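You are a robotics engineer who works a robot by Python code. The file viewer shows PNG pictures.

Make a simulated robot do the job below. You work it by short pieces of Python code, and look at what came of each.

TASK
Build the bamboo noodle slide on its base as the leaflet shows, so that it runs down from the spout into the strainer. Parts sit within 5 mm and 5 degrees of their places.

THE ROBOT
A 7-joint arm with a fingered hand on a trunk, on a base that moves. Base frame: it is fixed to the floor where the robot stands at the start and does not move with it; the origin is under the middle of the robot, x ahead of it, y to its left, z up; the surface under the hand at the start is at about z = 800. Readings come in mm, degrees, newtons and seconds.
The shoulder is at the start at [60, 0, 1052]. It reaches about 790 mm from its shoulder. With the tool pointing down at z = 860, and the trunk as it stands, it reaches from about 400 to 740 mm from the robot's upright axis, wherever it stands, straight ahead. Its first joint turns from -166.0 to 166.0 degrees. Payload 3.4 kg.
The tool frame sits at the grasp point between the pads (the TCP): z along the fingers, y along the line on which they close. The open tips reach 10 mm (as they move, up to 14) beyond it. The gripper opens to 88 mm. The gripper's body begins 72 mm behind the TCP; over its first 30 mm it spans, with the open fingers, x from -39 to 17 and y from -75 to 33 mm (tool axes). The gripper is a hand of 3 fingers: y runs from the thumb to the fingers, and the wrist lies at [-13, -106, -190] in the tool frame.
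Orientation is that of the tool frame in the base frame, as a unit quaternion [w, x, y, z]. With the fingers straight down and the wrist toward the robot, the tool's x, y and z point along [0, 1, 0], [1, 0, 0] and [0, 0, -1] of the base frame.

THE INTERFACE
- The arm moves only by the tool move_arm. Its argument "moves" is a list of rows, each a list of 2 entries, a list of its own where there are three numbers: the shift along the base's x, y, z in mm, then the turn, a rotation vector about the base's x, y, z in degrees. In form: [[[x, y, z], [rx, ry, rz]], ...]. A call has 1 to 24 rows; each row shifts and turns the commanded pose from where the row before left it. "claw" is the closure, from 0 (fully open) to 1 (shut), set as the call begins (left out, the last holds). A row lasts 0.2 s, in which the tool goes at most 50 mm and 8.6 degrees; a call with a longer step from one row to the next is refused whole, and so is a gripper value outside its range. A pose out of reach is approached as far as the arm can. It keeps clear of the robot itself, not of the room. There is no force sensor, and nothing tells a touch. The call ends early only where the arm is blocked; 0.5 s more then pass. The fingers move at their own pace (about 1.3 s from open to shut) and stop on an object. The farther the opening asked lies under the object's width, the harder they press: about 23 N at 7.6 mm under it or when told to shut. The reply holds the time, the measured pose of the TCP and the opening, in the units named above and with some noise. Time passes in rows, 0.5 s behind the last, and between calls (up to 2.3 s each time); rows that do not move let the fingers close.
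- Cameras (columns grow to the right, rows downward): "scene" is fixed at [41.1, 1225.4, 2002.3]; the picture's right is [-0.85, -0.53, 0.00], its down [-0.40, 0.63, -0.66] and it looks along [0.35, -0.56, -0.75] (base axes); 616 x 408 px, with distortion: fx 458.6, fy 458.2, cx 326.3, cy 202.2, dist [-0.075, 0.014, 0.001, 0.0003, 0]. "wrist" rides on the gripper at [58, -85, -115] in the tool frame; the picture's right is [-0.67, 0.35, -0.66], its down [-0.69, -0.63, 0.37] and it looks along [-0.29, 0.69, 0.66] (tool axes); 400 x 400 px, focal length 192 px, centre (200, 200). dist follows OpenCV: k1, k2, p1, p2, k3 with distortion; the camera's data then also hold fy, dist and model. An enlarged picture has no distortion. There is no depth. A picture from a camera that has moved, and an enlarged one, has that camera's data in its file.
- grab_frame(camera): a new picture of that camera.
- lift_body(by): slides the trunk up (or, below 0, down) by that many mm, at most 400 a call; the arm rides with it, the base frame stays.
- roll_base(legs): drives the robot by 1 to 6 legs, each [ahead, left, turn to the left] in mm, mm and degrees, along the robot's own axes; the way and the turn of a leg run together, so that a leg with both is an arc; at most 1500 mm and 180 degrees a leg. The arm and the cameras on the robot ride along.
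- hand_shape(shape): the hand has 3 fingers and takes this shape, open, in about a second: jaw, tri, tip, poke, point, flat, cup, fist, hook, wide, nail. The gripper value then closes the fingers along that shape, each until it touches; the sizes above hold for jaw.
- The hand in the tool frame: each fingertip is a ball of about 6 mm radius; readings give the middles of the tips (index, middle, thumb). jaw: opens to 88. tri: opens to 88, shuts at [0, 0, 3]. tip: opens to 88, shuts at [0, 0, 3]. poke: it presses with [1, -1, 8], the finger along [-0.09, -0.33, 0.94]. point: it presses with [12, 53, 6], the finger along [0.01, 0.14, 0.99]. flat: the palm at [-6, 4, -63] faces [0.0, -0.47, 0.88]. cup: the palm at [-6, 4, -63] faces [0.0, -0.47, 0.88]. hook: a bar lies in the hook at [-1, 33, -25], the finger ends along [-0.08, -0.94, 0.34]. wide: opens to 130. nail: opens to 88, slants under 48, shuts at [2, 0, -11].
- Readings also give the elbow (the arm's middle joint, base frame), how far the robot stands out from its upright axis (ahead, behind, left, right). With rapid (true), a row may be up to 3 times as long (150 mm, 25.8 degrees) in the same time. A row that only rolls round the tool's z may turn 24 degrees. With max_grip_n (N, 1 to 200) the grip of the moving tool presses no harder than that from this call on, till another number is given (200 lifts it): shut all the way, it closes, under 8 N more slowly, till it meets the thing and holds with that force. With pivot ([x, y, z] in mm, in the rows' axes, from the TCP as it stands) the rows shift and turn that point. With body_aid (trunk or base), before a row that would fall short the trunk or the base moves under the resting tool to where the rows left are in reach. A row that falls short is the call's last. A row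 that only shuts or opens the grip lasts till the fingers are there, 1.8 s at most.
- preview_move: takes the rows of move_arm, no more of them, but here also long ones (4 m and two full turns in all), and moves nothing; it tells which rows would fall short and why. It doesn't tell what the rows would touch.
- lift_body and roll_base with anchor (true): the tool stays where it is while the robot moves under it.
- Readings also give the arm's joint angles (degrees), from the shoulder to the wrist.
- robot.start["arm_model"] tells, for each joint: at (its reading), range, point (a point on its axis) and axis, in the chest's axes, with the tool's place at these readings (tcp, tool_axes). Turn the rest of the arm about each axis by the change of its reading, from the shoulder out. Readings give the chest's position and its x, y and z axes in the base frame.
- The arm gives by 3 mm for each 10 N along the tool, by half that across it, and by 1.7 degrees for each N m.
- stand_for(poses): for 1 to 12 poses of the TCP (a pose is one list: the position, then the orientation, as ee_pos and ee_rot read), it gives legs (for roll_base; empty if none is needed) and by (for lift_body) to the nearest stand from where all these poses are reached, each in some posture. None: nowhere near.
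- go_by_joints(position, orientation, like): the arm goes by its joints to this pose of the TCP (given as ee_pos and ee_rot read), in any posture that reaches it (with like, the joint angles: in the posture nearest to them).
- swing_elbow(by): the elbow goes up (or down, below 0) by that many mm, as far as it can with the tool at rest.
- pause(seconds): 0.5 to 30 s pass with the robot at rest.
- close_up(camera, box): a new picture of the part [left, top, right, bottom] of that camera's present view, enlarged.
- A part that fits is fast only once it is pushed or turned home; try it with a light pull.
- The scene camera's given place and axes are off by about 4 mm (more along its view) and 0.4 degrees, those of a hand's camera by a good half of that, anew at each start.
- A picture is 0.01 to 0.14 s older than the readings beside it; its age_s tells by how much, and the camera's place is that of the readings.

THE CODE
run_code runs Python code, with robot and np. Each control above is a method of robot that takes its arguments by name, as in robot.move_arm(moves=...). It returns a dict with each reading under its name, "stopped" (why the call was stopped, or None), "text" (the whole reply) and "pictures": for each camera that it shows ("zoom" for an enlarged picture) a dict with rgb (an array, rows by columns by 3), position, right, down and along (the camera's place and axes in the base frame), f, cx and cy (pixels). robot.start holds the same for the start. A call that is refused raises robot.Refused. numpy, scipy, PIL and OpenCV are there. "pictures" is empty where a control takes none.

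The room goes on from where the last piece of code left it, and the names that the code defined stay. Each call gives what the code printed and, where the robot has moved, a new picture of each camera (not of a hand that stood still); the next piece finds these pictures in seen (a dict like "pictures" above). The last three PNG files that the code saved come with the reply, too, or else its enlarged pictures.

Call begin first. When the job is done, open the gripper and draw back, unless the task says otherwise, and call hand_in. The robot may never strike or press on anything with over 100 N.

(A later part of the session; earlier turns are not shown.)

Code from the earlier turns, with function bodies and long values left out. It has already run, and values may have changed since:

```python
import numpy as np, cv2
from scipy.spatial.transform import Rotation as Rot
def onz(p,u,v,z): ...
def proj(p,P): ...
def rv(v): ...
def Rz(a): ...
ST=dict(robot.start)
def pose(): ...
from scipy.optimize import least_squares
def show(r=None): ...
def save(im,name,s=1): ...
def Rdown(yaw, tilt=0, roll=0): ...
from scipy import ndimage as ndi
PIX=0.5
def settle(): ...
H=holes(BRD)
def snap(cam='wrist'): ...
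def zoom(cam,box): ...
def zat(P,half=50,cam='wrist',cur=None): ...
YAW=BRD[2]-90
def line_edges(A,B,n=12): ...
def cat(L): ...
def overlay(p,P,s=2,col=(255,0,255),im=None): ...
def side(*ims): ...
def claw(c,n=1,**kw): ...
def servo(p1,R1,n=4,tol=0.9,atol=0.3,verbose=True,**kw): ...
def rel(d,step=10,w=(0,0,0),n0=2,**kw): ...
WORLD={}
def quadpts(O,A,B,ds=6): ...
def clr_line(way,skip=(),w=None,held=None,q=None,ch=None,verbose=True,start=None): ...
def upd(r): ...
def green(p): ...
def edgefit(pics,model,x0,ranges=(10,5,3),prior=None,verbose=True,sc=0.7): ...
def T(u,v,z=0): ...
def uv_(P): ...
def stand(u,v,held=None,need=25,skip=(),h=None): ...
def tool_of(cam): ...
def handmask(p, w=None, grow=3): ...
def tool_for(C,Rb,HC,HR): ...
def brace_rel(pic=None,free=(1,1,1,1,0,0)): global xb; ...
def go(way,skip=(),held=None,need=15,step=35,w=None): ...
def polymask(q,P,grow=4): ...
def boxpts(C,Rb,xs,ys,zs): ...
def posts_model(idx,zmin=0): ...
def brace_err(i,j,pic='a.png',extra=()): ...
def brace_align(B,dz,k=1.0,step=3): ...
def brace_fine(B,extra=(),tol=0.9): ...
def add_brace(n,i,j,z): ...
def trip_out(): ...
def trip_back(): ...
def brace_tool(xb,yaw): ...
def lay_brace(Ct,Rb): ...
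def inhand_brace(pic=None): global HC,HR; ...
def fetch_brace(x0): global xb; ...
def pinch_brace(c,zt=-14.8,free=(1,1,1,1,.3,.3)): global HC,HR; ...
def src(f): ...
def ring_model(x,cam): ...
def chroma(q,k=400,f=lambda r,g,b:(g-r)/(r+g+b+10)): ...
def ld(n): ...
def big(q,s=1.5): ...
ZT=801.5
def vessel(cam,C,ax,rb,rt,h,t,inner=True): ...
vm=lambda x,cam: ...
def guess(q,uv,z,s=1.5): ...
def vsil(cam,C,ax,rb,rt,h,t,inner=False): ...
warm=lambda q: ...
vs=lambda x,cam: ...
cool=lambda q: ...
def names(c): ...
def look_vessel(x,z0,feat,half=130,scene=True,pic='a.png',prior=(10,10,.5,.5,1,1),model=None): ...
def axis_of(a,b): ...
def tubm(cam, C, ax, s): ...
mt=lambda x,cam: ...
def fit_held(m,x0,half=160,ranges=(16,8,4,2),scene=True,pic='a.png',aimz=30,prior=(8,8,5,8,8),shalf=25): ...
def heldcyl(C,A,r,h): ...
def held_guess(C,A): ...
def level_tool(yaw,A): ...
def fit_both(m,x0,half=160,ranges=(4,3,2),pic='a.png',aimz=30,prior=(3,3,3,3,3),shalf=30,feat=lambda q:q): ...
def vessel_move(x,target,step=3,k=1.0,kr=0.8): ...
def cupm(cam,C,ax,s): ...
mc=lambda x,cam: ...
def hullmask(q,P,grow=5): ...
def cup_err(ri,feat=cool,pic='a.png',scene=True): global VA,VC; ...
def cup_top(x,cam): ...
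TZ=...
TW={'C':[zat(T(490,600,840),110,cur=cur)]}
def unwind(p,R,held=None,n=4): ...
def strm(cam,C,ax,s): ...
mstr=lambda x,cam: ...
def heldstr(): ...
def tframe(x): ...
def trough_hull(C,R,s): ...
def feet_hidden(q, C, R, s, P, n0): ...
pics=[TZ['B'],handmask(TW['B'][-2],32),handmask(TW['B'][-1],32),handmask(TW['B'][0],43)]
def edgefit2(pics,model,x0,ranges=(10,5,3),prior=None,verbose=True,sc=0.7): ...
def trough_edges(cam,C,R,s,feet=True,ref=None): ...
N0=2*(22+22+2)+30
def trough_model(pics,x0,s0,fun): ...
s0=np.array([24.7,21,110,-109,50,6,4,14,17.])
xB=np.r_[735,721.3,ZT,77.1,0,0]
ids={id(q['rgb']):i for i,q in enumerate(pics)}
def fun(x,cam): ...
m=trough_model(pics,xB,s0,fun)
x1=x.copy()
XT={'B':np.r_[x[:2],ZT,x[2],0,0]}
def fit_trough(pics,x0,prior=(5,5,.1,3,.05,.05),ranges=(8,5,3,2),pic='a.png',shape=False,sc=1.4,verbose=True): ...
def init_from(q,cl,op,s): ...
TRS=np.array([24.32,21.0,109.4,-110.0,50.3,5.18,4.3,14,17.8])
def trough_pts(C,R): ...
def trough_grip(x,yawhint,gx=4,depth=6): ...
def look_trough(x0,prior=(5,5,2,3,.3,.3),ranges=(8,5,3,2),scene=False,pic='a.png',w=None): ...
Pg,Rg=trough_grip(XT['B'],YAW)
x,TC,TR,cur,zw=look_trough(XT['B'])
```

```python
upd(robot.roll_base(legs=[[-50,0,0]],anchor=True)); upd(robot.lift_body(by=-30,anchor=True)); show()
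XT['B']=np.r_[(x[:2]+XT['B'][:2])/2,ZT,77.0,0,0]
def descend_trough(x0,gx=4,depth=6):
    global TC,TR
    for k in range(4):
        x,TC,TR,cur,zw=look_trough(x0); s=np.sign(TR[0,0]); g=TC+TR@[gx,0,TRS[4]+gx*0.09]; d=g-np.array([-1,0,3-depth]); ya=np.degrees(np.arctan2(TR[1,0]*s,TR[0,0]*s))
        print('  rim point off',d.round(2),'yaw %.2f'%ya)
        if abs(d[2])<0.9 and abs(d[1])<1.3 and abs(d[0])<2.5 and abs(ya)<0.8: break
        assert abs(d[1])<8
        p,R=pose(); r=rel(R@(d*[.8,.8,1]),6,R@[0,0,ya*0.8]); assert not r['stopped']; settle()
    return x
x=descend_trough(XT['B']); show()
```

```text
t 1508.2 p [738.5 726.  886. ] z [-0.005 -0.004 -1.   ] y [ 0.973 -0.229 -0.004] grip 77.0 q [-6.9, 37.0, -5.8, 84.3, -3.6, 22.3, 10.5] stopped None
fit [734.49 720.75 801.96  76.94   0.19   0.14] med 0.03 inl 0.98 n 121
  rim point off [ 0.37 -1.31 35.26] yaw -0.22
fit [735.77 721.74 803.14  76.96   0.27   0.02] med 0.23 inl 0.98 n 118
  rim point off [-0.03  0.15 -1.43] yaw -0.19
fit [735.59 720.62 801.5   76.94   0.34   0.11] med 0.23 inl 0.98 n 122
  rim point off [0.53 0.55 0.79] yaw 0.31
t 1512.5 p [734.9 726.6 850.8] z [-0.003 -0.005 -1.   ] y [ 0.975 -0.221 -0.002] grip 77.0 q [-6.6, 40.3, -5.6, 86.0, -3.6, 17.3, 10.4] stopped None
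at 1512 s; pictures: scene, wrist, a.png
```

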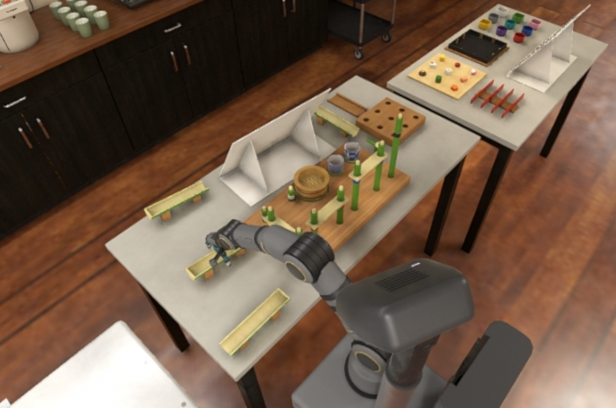

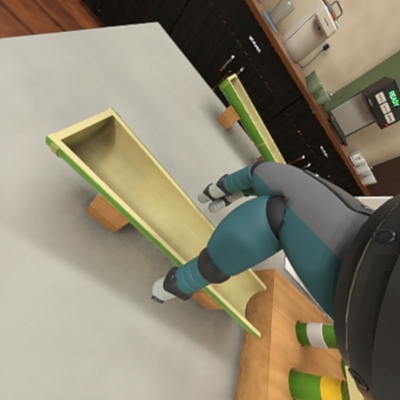

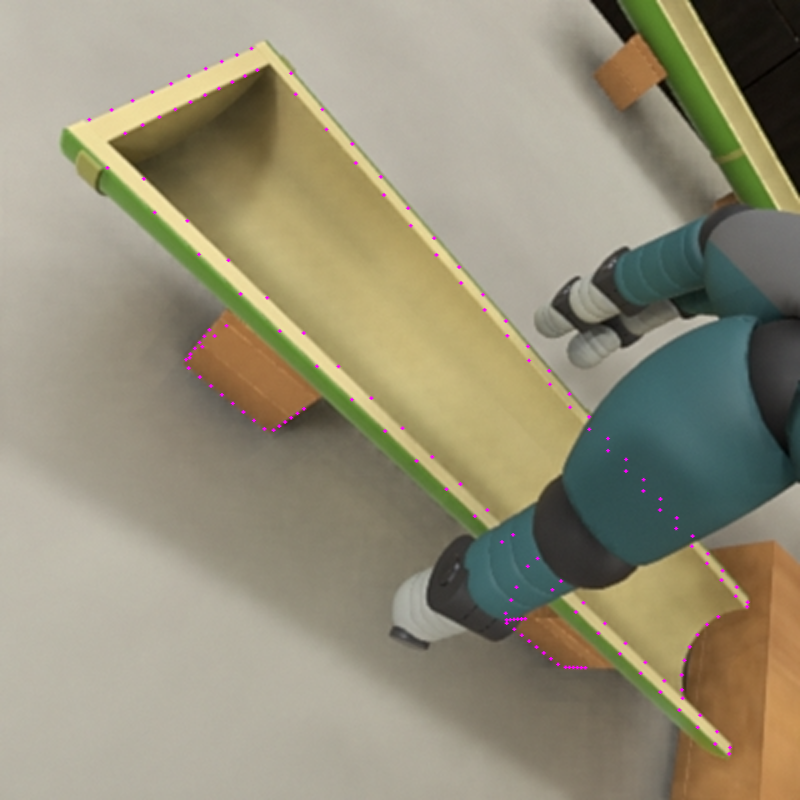

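```python
def tguess(C=None,Rr=None):
    p,R=pose(); return np.r_[p+R@(TC if C is None else C),Rot.from_matrix(R@(TR if Rr is None else Rr)).as_euler('ZYX',degrees=True)]
def inhand_trough(ranges=(8,5,3,2),pic='a.png'):
    global TC,TR
    x,TC,TR,cur,zw=look_trough(tguess(),prior=(4,4,4,4,4,4),ranges=ranges,pic=pic)
    s=np.sign(TR[0,0]); e=Rot.from_matrix(np.diag([s,-s,-1])@TR).as_euler('ZYX',degrees=True)
    print('  in hand',TC.round(2),'ypr',e.round(2),'w',ST['grip_width']); return x,cur,zw
rel([0,0,-1.5],1.5)
claw(0.45,2,max_grip_n=14); claw(0.75,3); settle()
x,cur,zw=inhand_trough(ranges=(14,8,5,3,2),pic='b.png')
rel([0,0,12],3); settle(); show()
x,cur,zw=inhand_trough(ranges=(14,8,5,3,2))
```

```text
claw 0.45 w 48.3 [[5.0, 30.1, 3.5], [-9.0, 30.5, 3.3], [-0.6, -30.0, 2.3]] None
claw 0.75 w 41.2 [[4.3, 26.3, 2.9], [-8.3, 26.9, 2.9], [0.3, -29.1, 2.2]] None
fit [733.02 721.89 804.46  75.88   0.86   0.91] med 0.06 inl 0.99 n 129
  in hand [-5.29 -0.92 45.56] ypr [-1.22  0.51  0.64] w 41.0
t 1518.4 p [734.8 725.4 861.2] z [-0.003 -0.005 -1.   ] y [ 0.975 -0.221 -0.002] grip 40.8 q [-6.5, 39.1, -5.4, 85.8, -3.6, 18.7, 10.1] stopped None
fit [733.17 719.46 815.45  77.19   1.13   0.81] med 0.05 inl 0.99 n 126
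  in hand [-6.14 -0.91 45.6 ] ypr [-0.04  0.83  0.65] w 40.8
at 1518 s; pictures: scene, wrist, b.png, a.png
```

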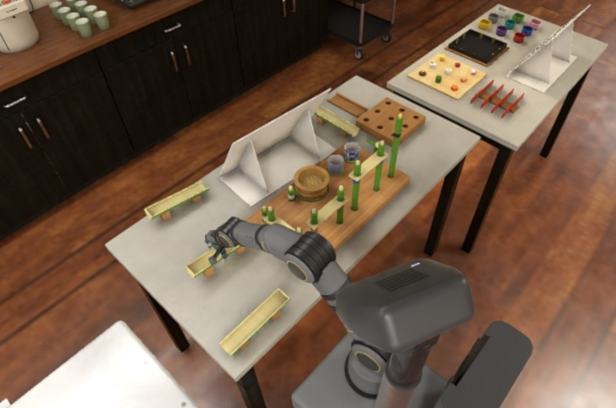

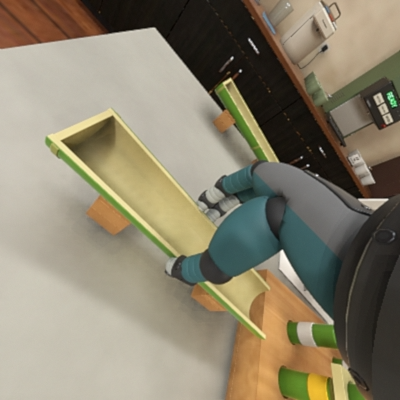

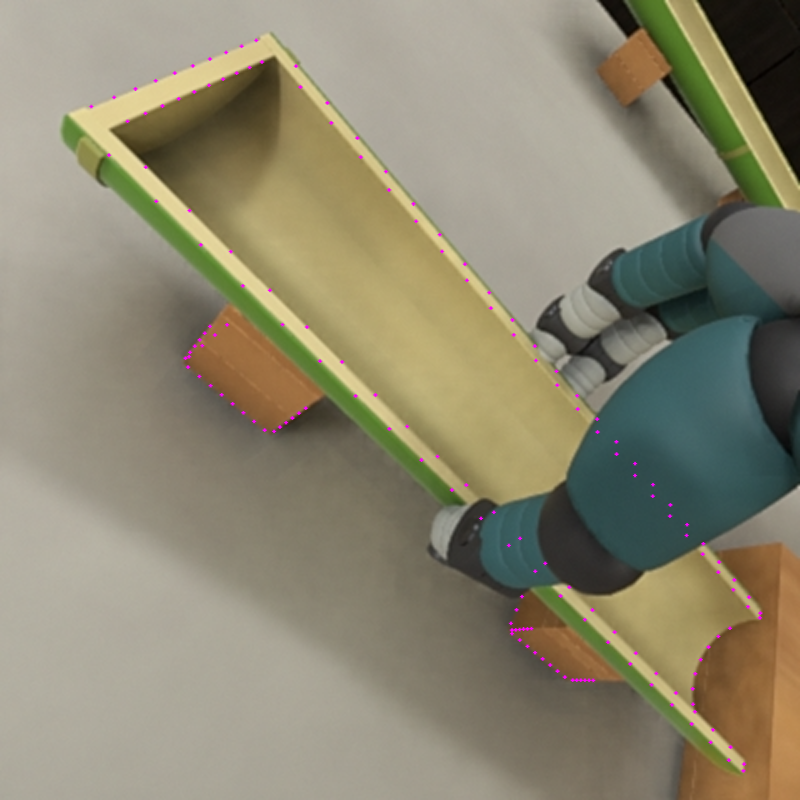

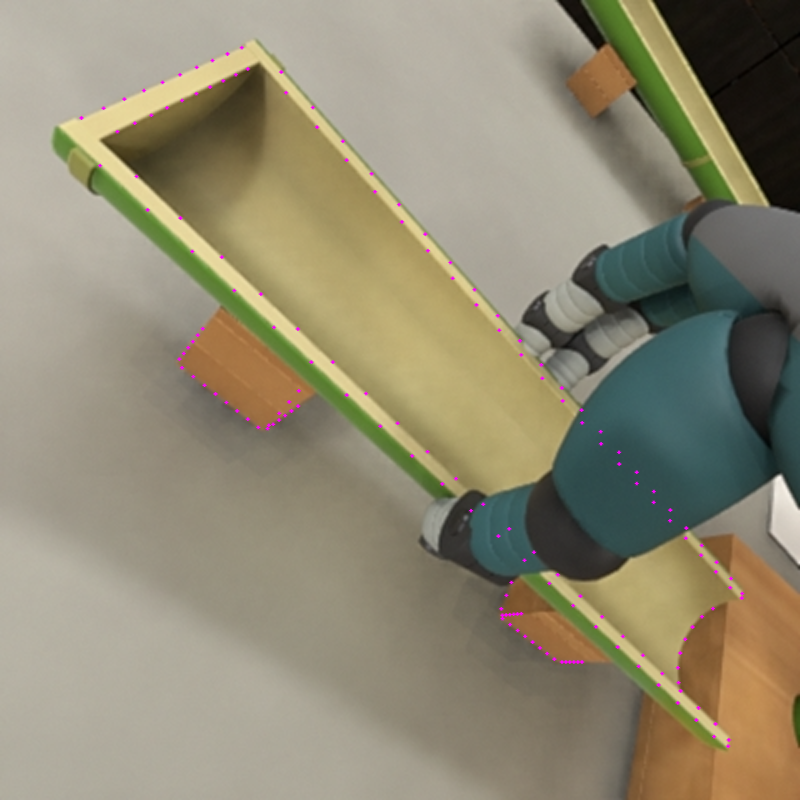

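```python
WORLD.pop('trB',None)
def heldtrough(): P=trough_pts(TC,TR)[::2]; return np.c_[P,np.full(len(P),0.5)]
SZ=[1099.8,1043.7,1043.7,992,992,939.3,939.3,887.6,887.6]
def trough_target(i,j,dz=0):
    # i: post under the closed end, j: post under the open end
    d=H[i]-H[j]; return np.r_[(H[i,:2]+H[j,:2])/2,SZ[i]+dz],Rz(np.degrees(np.arctan2(d[1],d[0])))
held=heldtrough(); p,R=pose()
go([(p+[0,0,60],R),(T(160,600,1080),Rdown(YAW))],held=held,need=5,step=16); show()
stand(-440,400,held); show()
x,cur,zw=inhand_trough()
i,j=7,8
pt,Rt=tool_for(*trough_target(i,j,17+25),TC,TR); held=heldtrough()
clr_line([(pt+[0,0,60],Rt),(pt,Rt),(pt-[0,0,20],Rt)],held=held); clr_line([(pt+[0,0,60],Rt),(pt-[0,0,42],Rt)],w=66)
```

```text
clearance {'arm': (152.8, 'yelM'), 'hand': (68.8, 'table'), 'held': (14.9, 'board')} ik err 0.0 q [ 1. 22. -1. 70.  2. 51. -3.]
t 1522.4 p [ 709.   697.6 1080.7] z [-0.002 -0.001 -1.   ] y [ 0.985 -0.17  -0.001] grip 40.2 q [1.4, 22.7, -1.3, 69.1, 1.8, 51.3, -2.3] stopped None
roll {'arm': (216.5, 'redR'), 'hand': (114.2, 'yelM'), 'held': (78.5, 'yelM')}
base [ 84.8 600.8  -9.4] None
t 1524.1 p [ 684.8  495.2 1080.2] z [-0.005 -0.004 -1.   ] y [ 0.985 -0.173 -0.004] grip 40.2 q [1.4, 22.7, -1.3, 69.1, 1.8, 51.3, -2.3] stopped None
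fit [ 682.27  490.53 1035.06   79.54    0.97    1.07] med 0.24 inl 0.98 n 127
  in hand [-5.96 -1.12 44.96] ypr [-0.44  0.84  0.96] w 40.2
clearance {'arm': (108.2, 'redR'), 'hand': (58.0, 'yelM'), 'held': (4.6, 'whiteL')} ik err 0.0 q [ 6. 29.  1. 84.  7. 30. -9.]
clearance {'arm': (89.5, 'redR'), 'hand': (52.7, 'yelM')} ik err 0.0 q [  6.  30.   1.  86.   7.  26. -10.]
at 1524 s; pictures: scene, wrist, a.png
```

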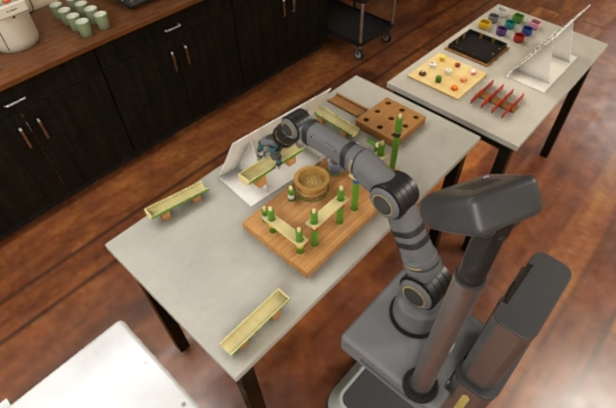

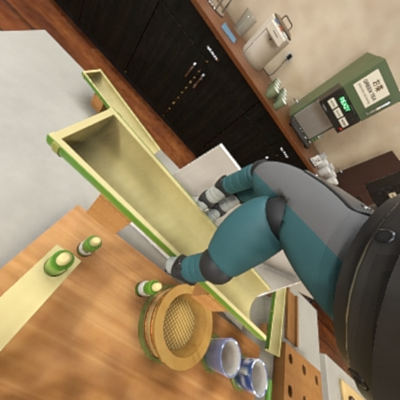

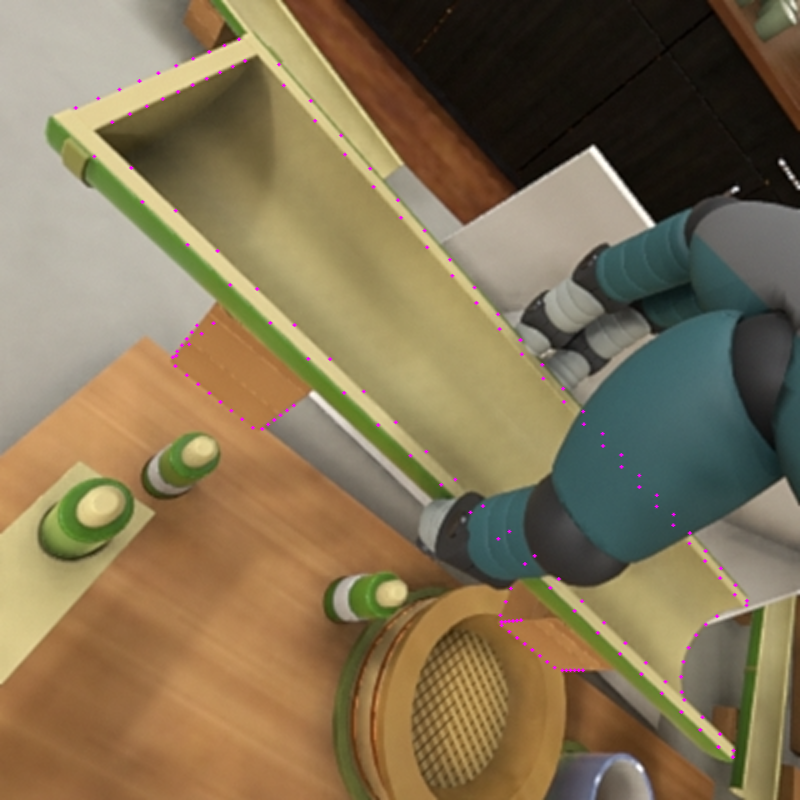

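```python
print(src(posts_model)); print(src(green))
go([(pt+[0,0,60],Rt),(pt,Rt)],held=held,need=8,step=15); settle(); show()
def mask_trough(q,C,Rw,grow=4):
    q=hullmask(q,trough_hull(C,Rw,TRS),grow)
    for xf,hf in ((60,30),(-60,19)): q=hullmask(q,np.array([[xf+a*14,b*18,z] for a in(-1,1) for b in(-1,1) for z in(0,hf)])@Rw.T+C,grow)
    return q
def trough_err(i,j,extra=(),scene=True,pic='a.png',masks=()):
    x,cur,zw=inhand_trough(ranges=(6,3,2),pic=None); C,Rw=tframe(x)
    Zb=zat((np.r_[H[i,:2],SZ[i]]+np.r_[H[j,:2],SZ[j]])/2-[0,0,20],115,cur=cur); Zb=mask_trough(handmask(Zb,50),C,Rw)
    for P in masks: Zb=hullmask(Zb,P)
    Zb=green(Zb); m=posts_model([i,j]+list(extra)); d=edgefit([Zb],m,[0,0,0],ranges=(5,3,2),prior=[.5,.5,.2],verbose=False); q=edgefit.q
    p,R=tool_of(cur); ims=[overlay(Zb,np.vstack([m(d,Zb)[0],trough_edges(Zb,C,Rw,TRS)[0]]),1.8)]; C=C-d; p=p-d
    fe=lambda C,Rw:[C+Rw@[s*60,0,0]-np.r_[H[k,:2],SZ[k]] for s,k in((1,i),(-1,j))]
    e=fe(C,Rw); print('  cam off',d.round(2),np.round(q,2),'foot errs',e[0].round(2),e[1].round(2),'roll %.1f'%x[5])
    if scene:
        zs=zat(C+[0,0,25],34,cam='scene'); x0=np.r_[C,x[3:]]; xs=fit_trough([zs],x0,prior=(3,3,.1,2,.1,.3),ranges=(5,3,2),pic=None,verbose=False); es=fe(*tframe(xs))
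        print('  scene',np.round(edgefit.q,2),es[0].round(2),es[1].round(2)); ims.append(overlay(zs,trough_edges(zs,*tframe(xs),TRS)[0],1.4))
    if pic: save(side(*ims),pic)
    return dict(C=C,Rw=Rw,p=p,R=R,e=e,i=i,j=j)
B=trough_err(i,j,extra=(6,))
```

```text
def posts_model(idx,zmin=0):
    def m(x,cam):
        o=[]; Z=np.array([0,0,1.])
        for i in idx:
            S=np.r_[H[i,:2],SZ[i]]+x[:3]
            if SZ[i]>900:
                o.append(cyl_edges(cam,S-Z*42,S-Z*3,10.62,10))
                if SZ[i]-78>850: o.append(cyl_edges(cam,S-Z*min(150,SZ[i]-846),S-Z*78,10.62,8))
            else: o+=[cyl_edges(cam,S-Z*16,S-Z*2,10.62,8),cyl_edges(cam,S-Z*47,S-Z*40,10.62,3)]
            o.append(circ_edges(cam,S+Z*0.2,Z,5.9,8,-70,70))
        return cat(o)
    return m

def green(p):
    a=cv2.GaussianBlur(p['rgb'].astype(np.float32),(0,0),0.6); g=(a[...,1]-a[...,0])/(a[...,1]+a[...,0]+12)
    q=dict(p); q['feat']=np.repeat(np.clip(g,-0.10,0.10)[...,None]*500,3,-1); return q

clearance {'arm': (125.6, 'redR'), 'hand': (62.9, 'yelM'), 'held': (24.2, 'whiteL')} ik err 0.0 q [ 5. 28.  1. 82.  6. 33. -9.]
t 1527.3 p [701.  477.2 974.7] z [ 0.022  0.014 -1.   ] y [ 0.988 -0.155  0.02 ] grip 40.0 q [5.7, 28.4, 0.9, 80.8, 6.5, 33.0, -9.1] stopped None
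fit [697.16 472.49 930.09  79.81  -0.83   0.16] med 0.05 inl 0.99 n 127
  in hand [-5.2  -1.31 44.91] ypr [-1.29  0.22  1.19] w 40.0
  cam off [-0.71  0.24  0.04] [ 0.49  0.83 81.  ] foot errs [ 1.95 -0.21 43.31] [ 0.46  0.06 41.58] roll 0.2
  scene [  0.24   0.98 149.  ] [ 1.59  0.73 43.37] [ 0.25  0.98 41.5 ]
at 1527 s; pictures: scene, wrist, a.png
```

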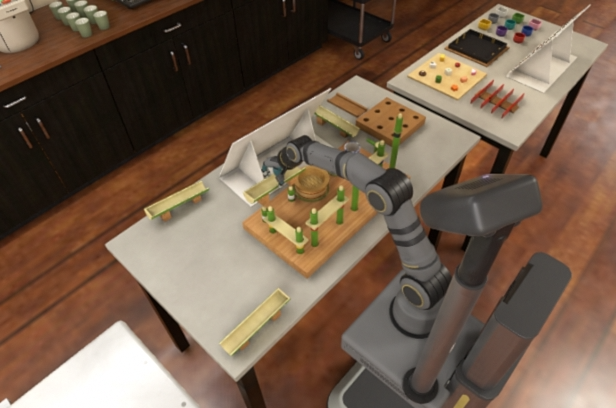

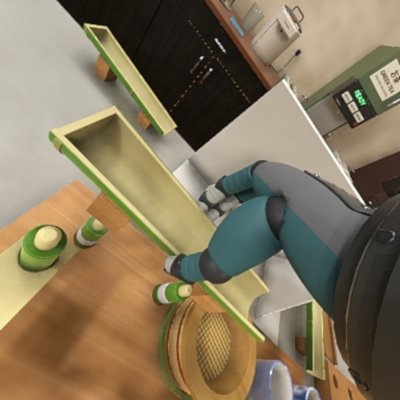

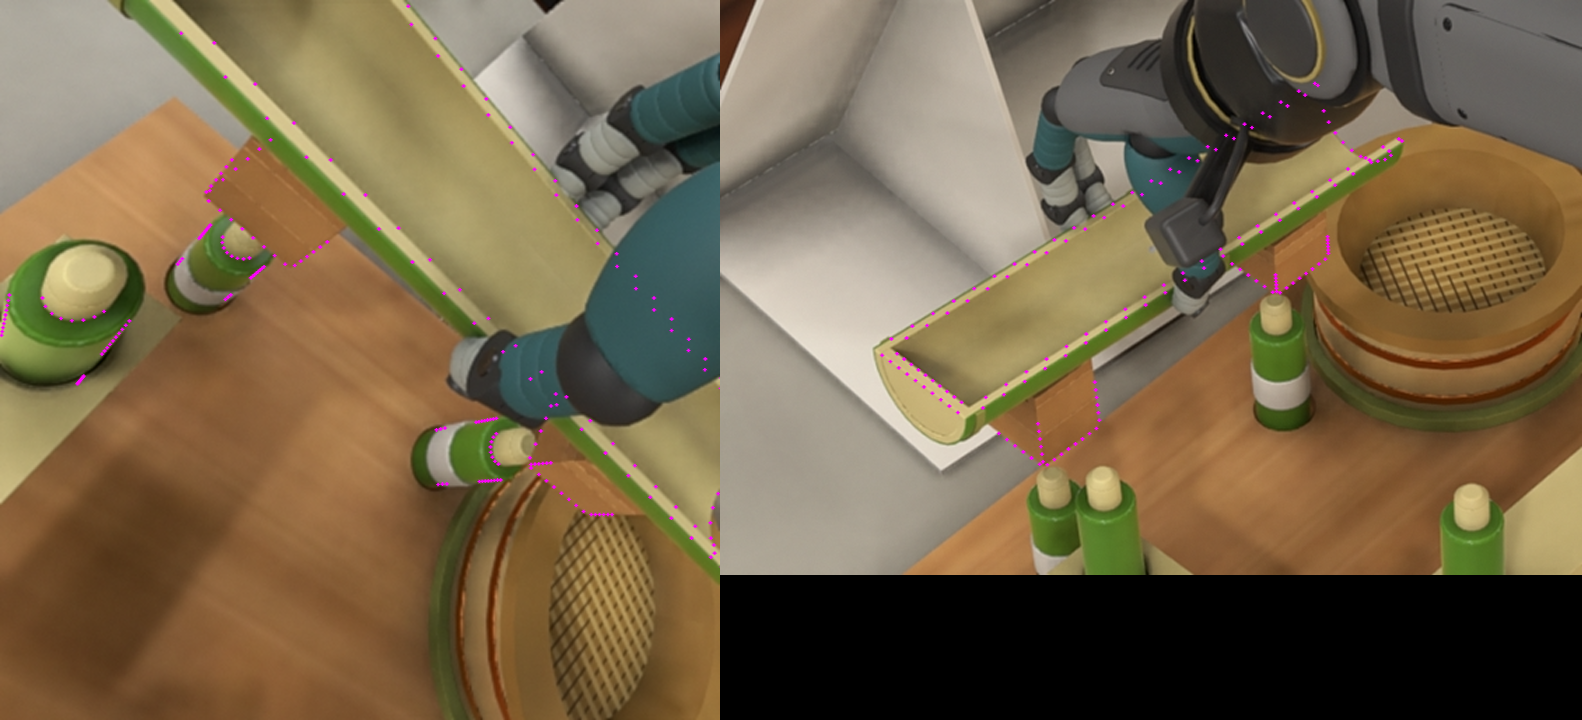

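```python
def trough_align(B,dz,k=0.8,step=3,kr=0.7):
    Ct,Rt=trough_target(B['i'],B['j'],dz); w=np.degrees(Rot.from_matrix(Rt@B['Rw'].T).as_rotvec()); w=w*np.where(abs(w)>0.45,kr,0)
    d=Ct-B['C']; d[:2]*=k; d=d+rv(w)@(B['p']-B['C'])-(B['p']-B['C'])
    r=rel(d,step,w); assert not r['stopped']; settle()
def trough_fine(B,dz=21,tol=0.9,**kw):
    for k in range(7):
        trough_align(B,dz,0.7); B=trough_err(B['i'],B['j'],**kw)
        if max(np.linalg.norm(e[:2]) for e in B['e'])<tol and abs(B['e'][0][2]-B['e'][1][2])<1.3: break
    return B
B=trough_fine(B,extra=(6,))
```

```text
fit [695.16 471.73 908.43  82.08   0.3    0.48] med 0.18 inl 0.97 n 126
  in hand [-6.25 -1.68 44.61] ypr [0.56 0.61 1.46] w 39.4
  cam off [-1.3   0.46 -0.02] [ 0.55  0.68 41.  ] foot errs [-1.8  -0.81 20.54] [ 1.41 -1.3  21.17] roll 0.5
  scene [  0.24   0.94 148.  ] [-1.77 -0.22 20.61] [ 1.69 -0.74 21.08]
fit [696.98 473.5  908.69  79.34  -0.3    0.17] med 0.23 inl 0.98 n 128
  in hand [-5.39 -1.68 44.62] ypr [-0.8   0.32  1.53] w 39.5
  cam off [0.52 0.44 0.02] [ 0.74  0.7  37.  ] foot errs [ 1.02  0.52 21.38] [-1.43  0.96 20.75] roll 0.2
  scene [  0.16   0.93 148.  ] [ 0.88  0.68 21.41] [-1.24  1.05 20.71]
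fit [696.76 473.15 908.22  80.25  -0.13   0.14] med 0.22 inl 0.98 n 127
  in hand [-5.42 -1.66 44.58] ypr [-0.81  0.34  1.51] w 39.5
  cam off [-0.26  0.66  0.  ] [ 0.43  0.66 38.  ] foot errs [ 0.66  0.12 20.75] [ 0.08  0.22 20.48] roll 0.1
  scene [  0.24   0.9  149.  ] [ 0.5   0.4  20.85] [ 0.36  0.42 20.36]
at 1532 s; pictures: scene, wrist, a.png
```

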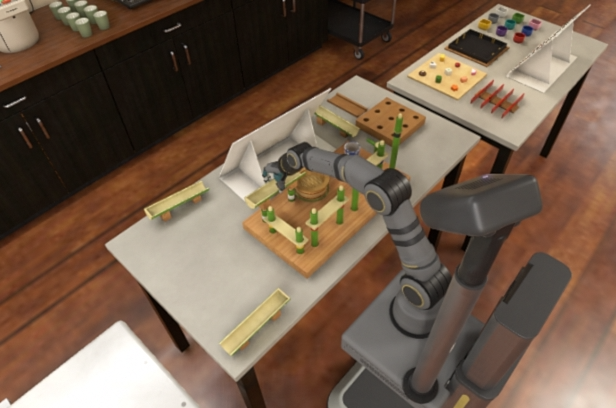

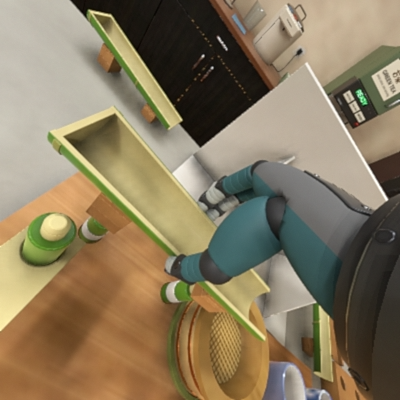

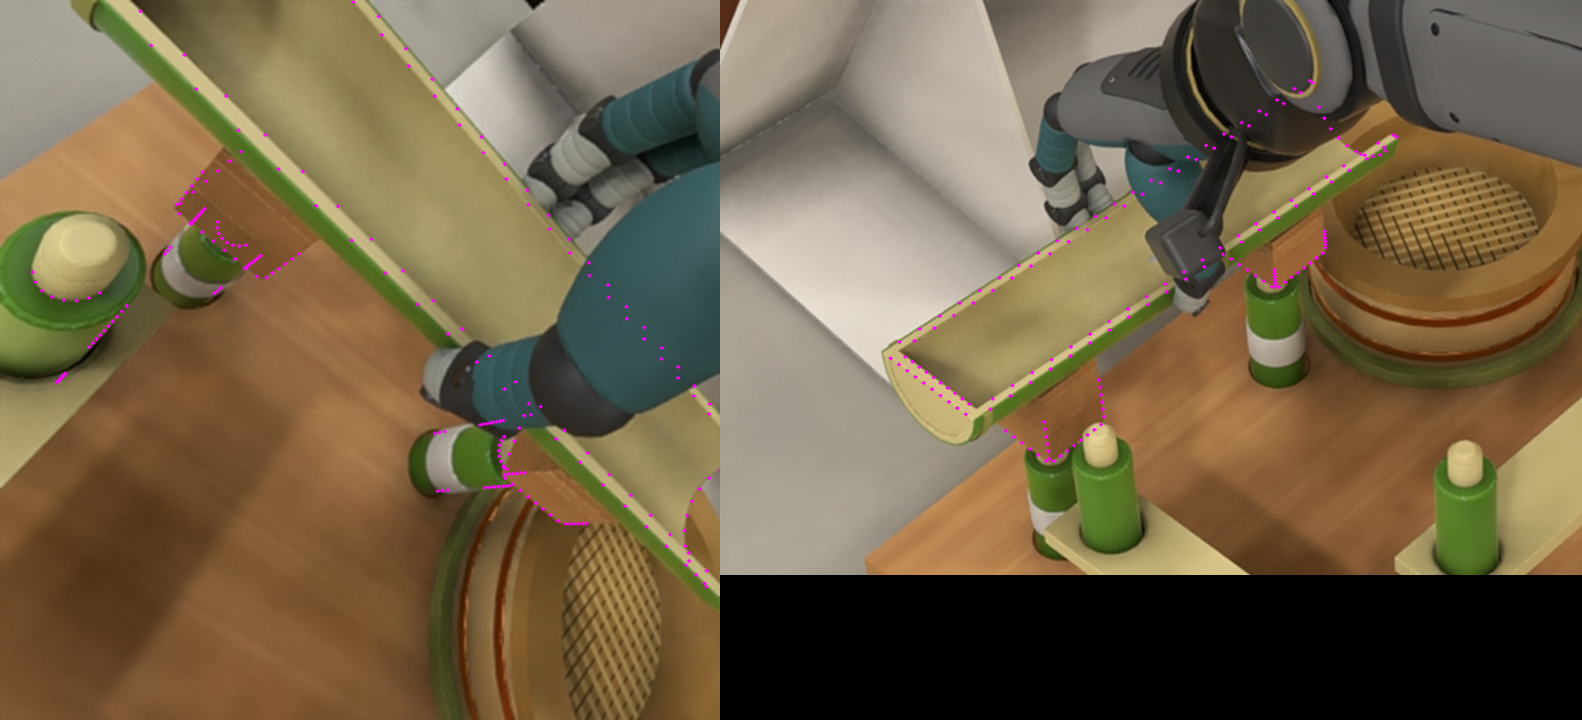

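```python
def trough_down(B,dz,step=1.5,k=0.5,**kw):
    em=(B['e'][0]+B['e'][1])/2
    r=rel([-k*em[0],-k*em[1],-dz],step); assert not r['stopped'],r['stopped']; settle()
    return trough_err(B['i'],B['j'],**kw)
B=trough_down(B,9,extra=(6,))
```

```text
fit [696.22 472.94 899.65  80.15  -0.1   -0.35] med 0.21 inl 0.98 n 128
  in hand [-5.75 -1.92 44.29] ypr [-0.97  0.44  0.98] w 40.1
  cam off [0.46 0.63 0.04] [ 0.8   0.74 34.  ] foot errs [-0.51 -0.08 12.12] [-1.3   0.06 11.91] roll -0.3
  scene [  0.05   0.97 149.  ] [-0.63  0.04 12.18] [-1.13  0.12 11.84]
at 1535 s; pictures: scene, wrist, a.png
```

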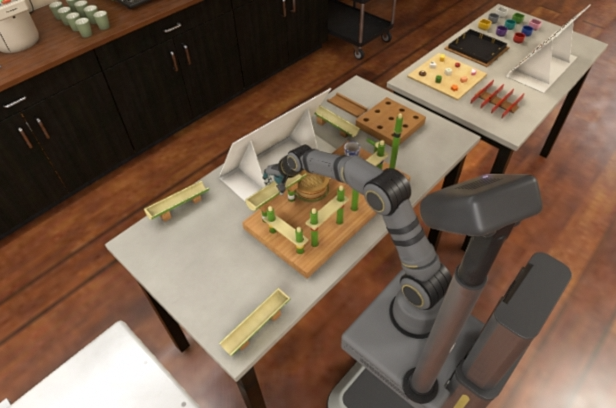

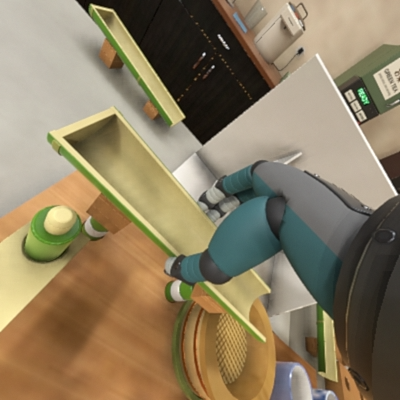

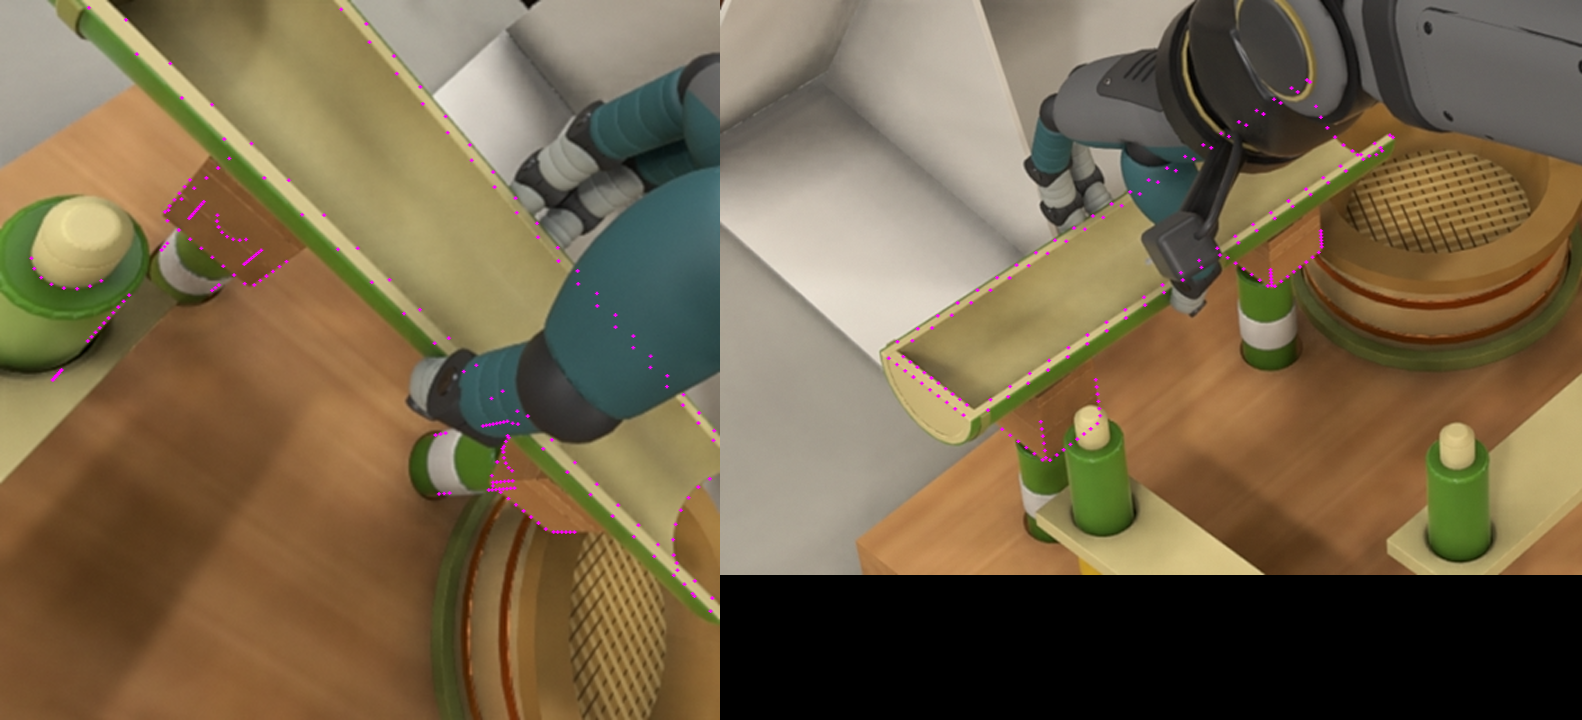

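```python
B=trough_down(B,7,extra=(6,))
assert max(e[2] for e in B['e'])<7.5
B=trough_down(B,np.mean([e[2] for e in B['e']])+0.5,extra=(6,)); show()
```

```text
fit [695.76 470.85 893.14  81.21   0.02  -0.6 ] med 0.22 inl 0.98 n 125
  in hand [-6.35 -1.69 44.33] ypr [0.15 0.52 0.8 ] w 40.3
  cam off [-0.7   0.12 -0.  ] [ 0.61  0.77 30.  ] foot errs [-0.9  -1.48  5.52] [ 0.51 -1.7   5.56] roll -0.6
  scene [  0.21   0.95 151.  ] [-1.2  -1.04  5.6 ] [ 0.7  -1.35  5.46]
fit [696.17 472.43 888.46  80.95   0.37  -0.01] med 0.24 inl 0.94 n 127
  in hand [-6.44 -1.88 43.5 ] ypr [-0.14  0.8   1.21] w 40.1
  cam off [-0.25  0.1   0.01] [ 0.67  0.61 28.  ] foot errs [-0.67  0.09  0.47] [ 0.19 -0.05  1.24] roll -0.0
  scene [  0.24   0.94 148.  ] [-0.74  0.39  0.57] [0.42 0.21 1.13]
t 1538.7 p [698.2 479.5 932.5] z [ 0.023  0.004 -1.   ] y [ 0.988 -0.155  0.022] grip 40.1 q [5.4, 30.9, 1.2, 85.3, 6.4, 25.8, -9.5] stopped None
at 1539 s; pictures: scene, wrist, a.png
```

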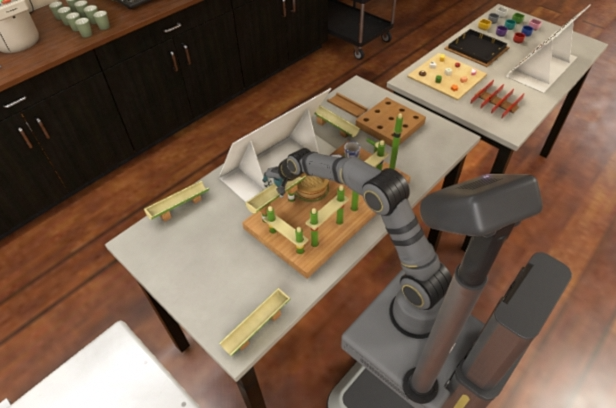

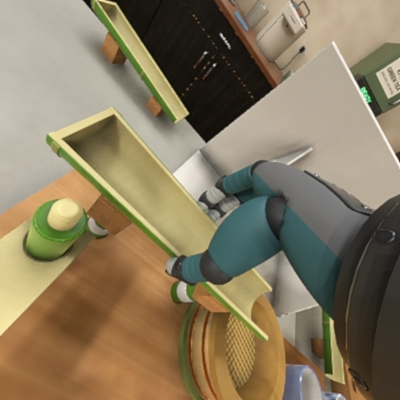

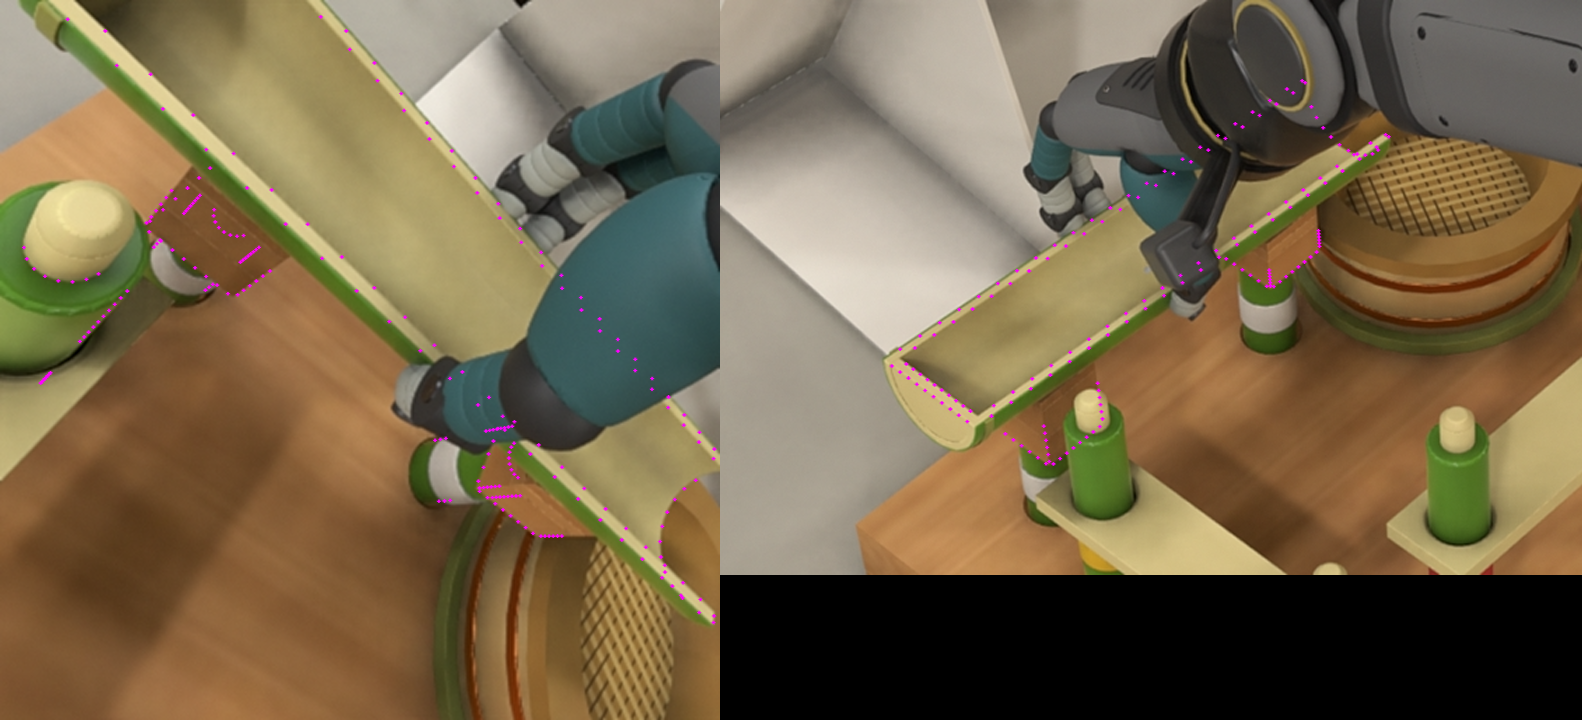

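```python
B=trough_down(B,2,k=0,step=1,extra=(6,))
claw(0.22,3); rel([0,0,30],6); rel([0,0,60],15); settle()
def verify_trough(i,j,name,pic='b.png'):
    C,Rw=trough_target(i,j); x0=np.r_[C,Rot.from_matrix(Rw).as_euler('ZYX',degrees=True)]
    x,c,r,cur,zw=look_trough(x0,prior=(4,4,4,4,4,4),pic=None); zs=zat(C+[0,0,25],34,cam='scene')
    xs=fit_trough([zw,zs],x,prior=(4,4,4,4,4,4),ranges=(4,2),pic=pic,sc=1.5)
    print('wrist',(x-x0).round(2),'both',(xs-x0).round(2)); WORLD[name]=trough_pts(C,Rw)
verify_trough(7,8,'trW')
```

```text
fit [697.29 473.07 888.32  80.97   0.37   0.09] med 0.24 inl 0.95 n 127
  in hand [-6.46 -2.16 42.78] ypr [-0.11  0.77  1.5 ] w 40.1
  cam off [0.5  0.6  0.04] [ 0.75  0.82 28.  ] foot errs [-0.33  0.22  0.29] [0.59 0.07 1.06] roll 0.1
  scene [  0.24   0.93 149.  ] [-0.57  0.28  0.38] [0.58 0.1  0.95]
claw 0.22 w 67.7 [[5.0, 39.8, 2.7], [-9.6, 40.6, 3.6], [0.7, -41.7, 2.1]] None
fit [695.33 473.49 888.16  80.91   0.39   0.31] med 0.23 inl 0.98 n 143
fit [695.15 473.8  890.09  81.2    0.03   0.17] med 0.44 inl 0.88 n 306
wrist [-1.33  1.17  0.56  0.37  0.39  0.31] both [-1.51  1.48  2.49  0.67  0.03  0.17]
at 1545 s; pictures: scene, wrist, a.png, b.png
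```

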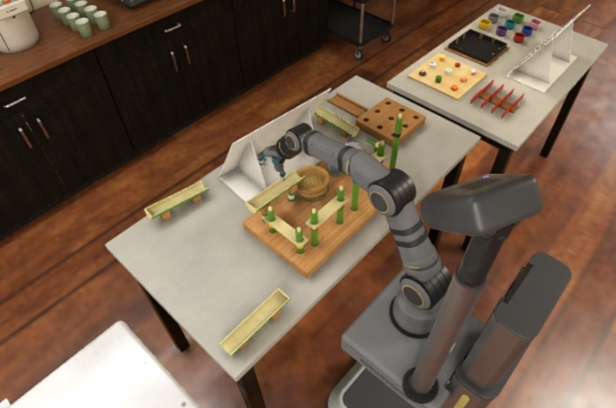

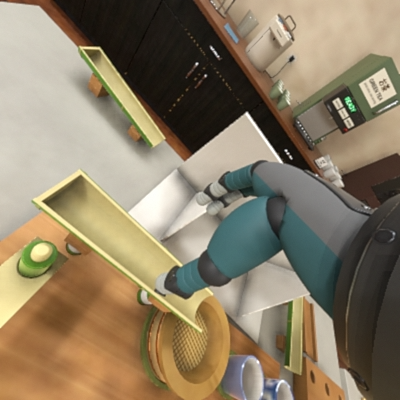

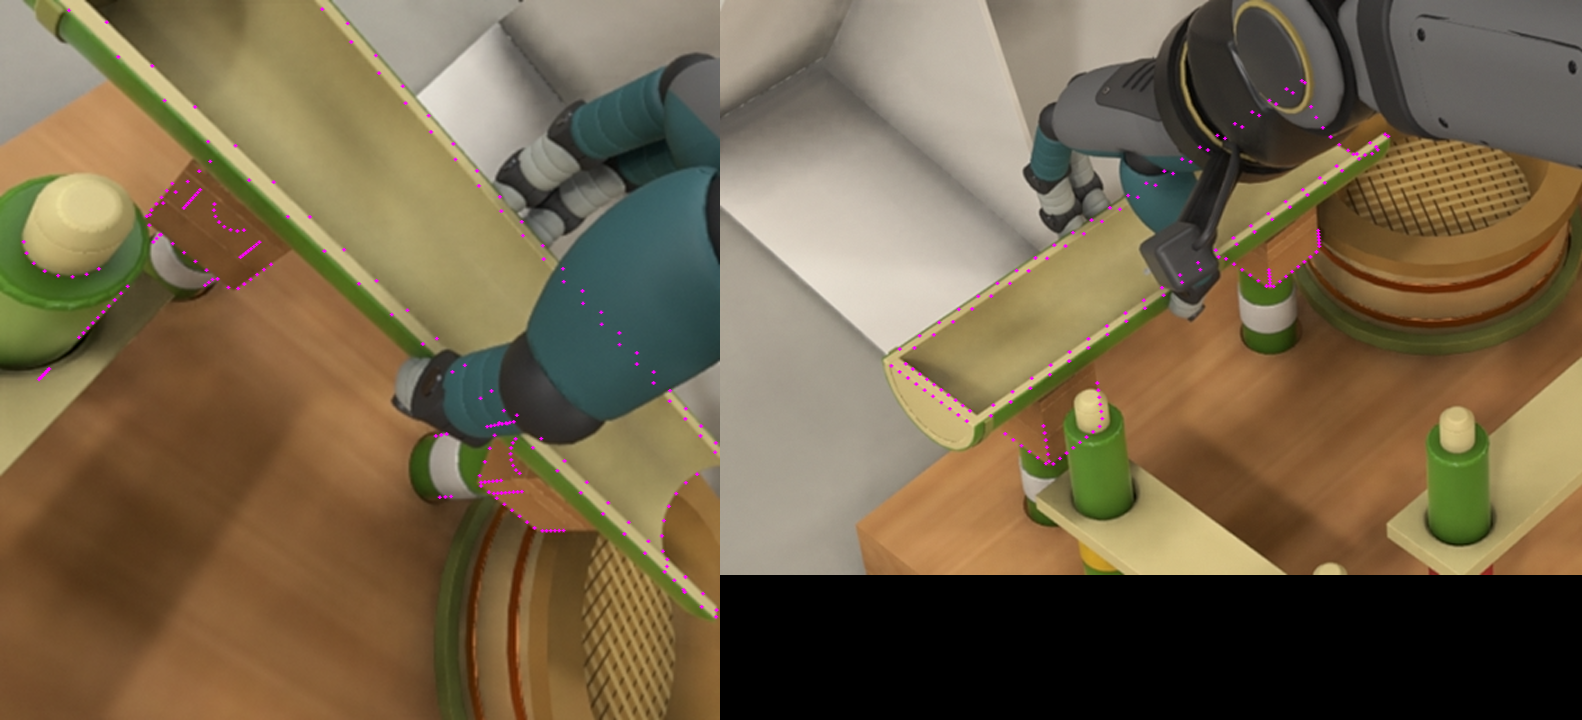

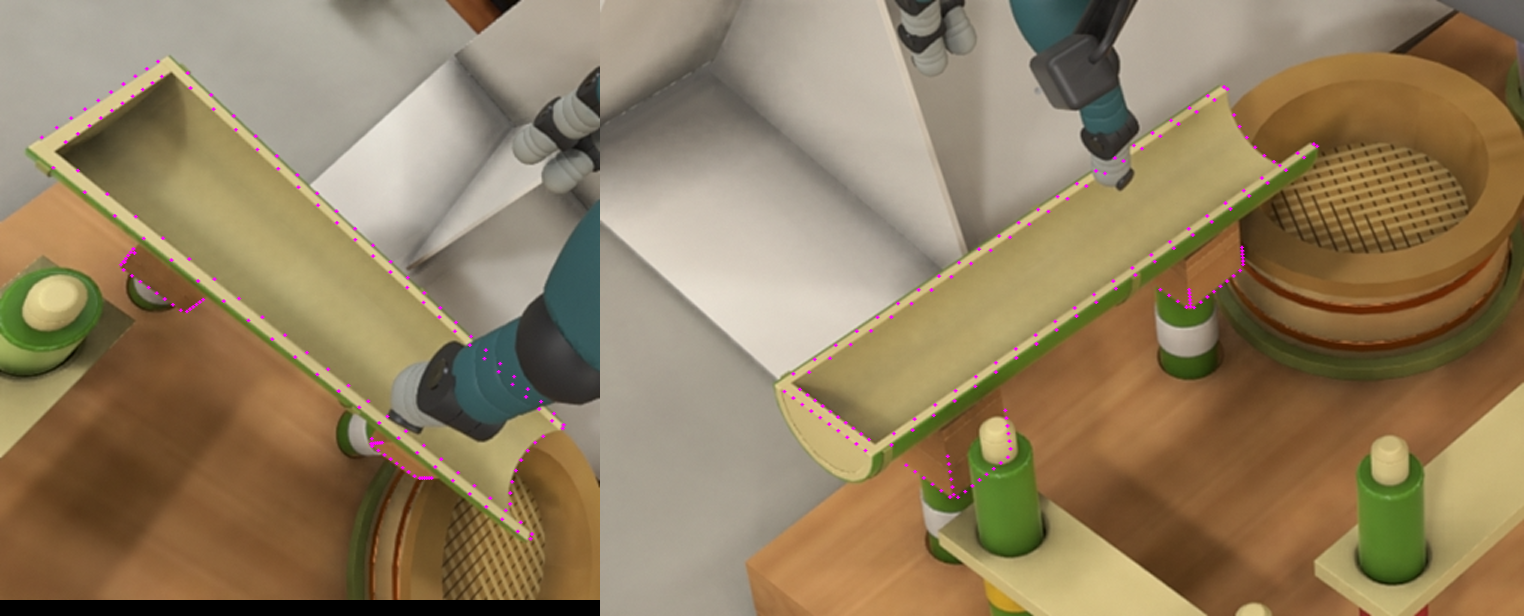

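```python
go([(T(120,400,1120),Rdown(YAW))],step=25,w=70)
stand(-620,400); stand(-620,640); claw(0.12,1); show()
Pg,Rg=trough_grip(XT['A'],YAW)
clr_line([(Pg+[0,0,80],Rg),(Pg,Rg)],skip=('trA',))
go([(Pg+[0,0,150],Rg),(Pg+[0,0,70],Rg)],step=25); servo(Pg+[0,0,35],Rg,step=12); settle(); show()
x,TC,TR,cur,zw=look_trough(XT['A']); print(TC,TR.round(3))
```

```text
clearance {'arm': (173.3, 'blueR'), 'hand': (84.7, 'trW')} ik err 0.0 q [ 2. 11. -1. 78.  1. 54. -2.]
roll {'arm': (248.8, 'blueR'), 'hand': (103.4, 'redR')}
base [-88.3 628.4  -9.1] None
roll {'arm': (291.2, 'blueR'), 'hand': (104.8, 'redR')}
base [-55.  866.   -9.2] None
claw 0.12 w 75.5 [[5.1, 43.9, 2.4], [-9.1, 44.0, 2.3], [0.0, -44.9, 1.6]] None
t 1551.2 p [ 496.1  774.3 1122.9] z [ 0.004 -0.005 -1.   ] y [ 0.986 -0.165  0.005] grip 75.5 q [1.6, 11.3, -0.7, 76.8, 1.4, 54.7, -2.3] stopped None
clearance {'arm': (156.9, 'trA'), 'hand': (36.8, 'table')} ik err 0.0 q [-14.  28.  -8. 106. -14.   9.  23.]
clearance {'arm': (222.2, 'trA'), 'hand': (59.3, 'trA')} ik err 0.0 q [-10.  20.  -3. 104. -13.  20.  20.]
servo err [-1.68  1.49 -0.43] [-0.06  0.25  0.14]
t 1558.8 p [509.1 834.4 884.6] z [ 0.004  0.001 -1.   ] y [ 0.982 -0.191  0.004] grip 75.6 q [-11.0, 24.0, -4.7, 105.4, -14.2, 14.4, 22.0] stopped None
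fit [ 508.39  838.84  801.02 -100.9     0.02   -0.09] med 0.01 inl 0.99 n 120
[ 3.864 -0.413 82.004] [[-1.     0.002  0.003]
 [ 0.002  1.     0.004]
 [-0.003  0.004 -1.   ]]
at 1559 s; pictures: scene, wrist, a.png
```

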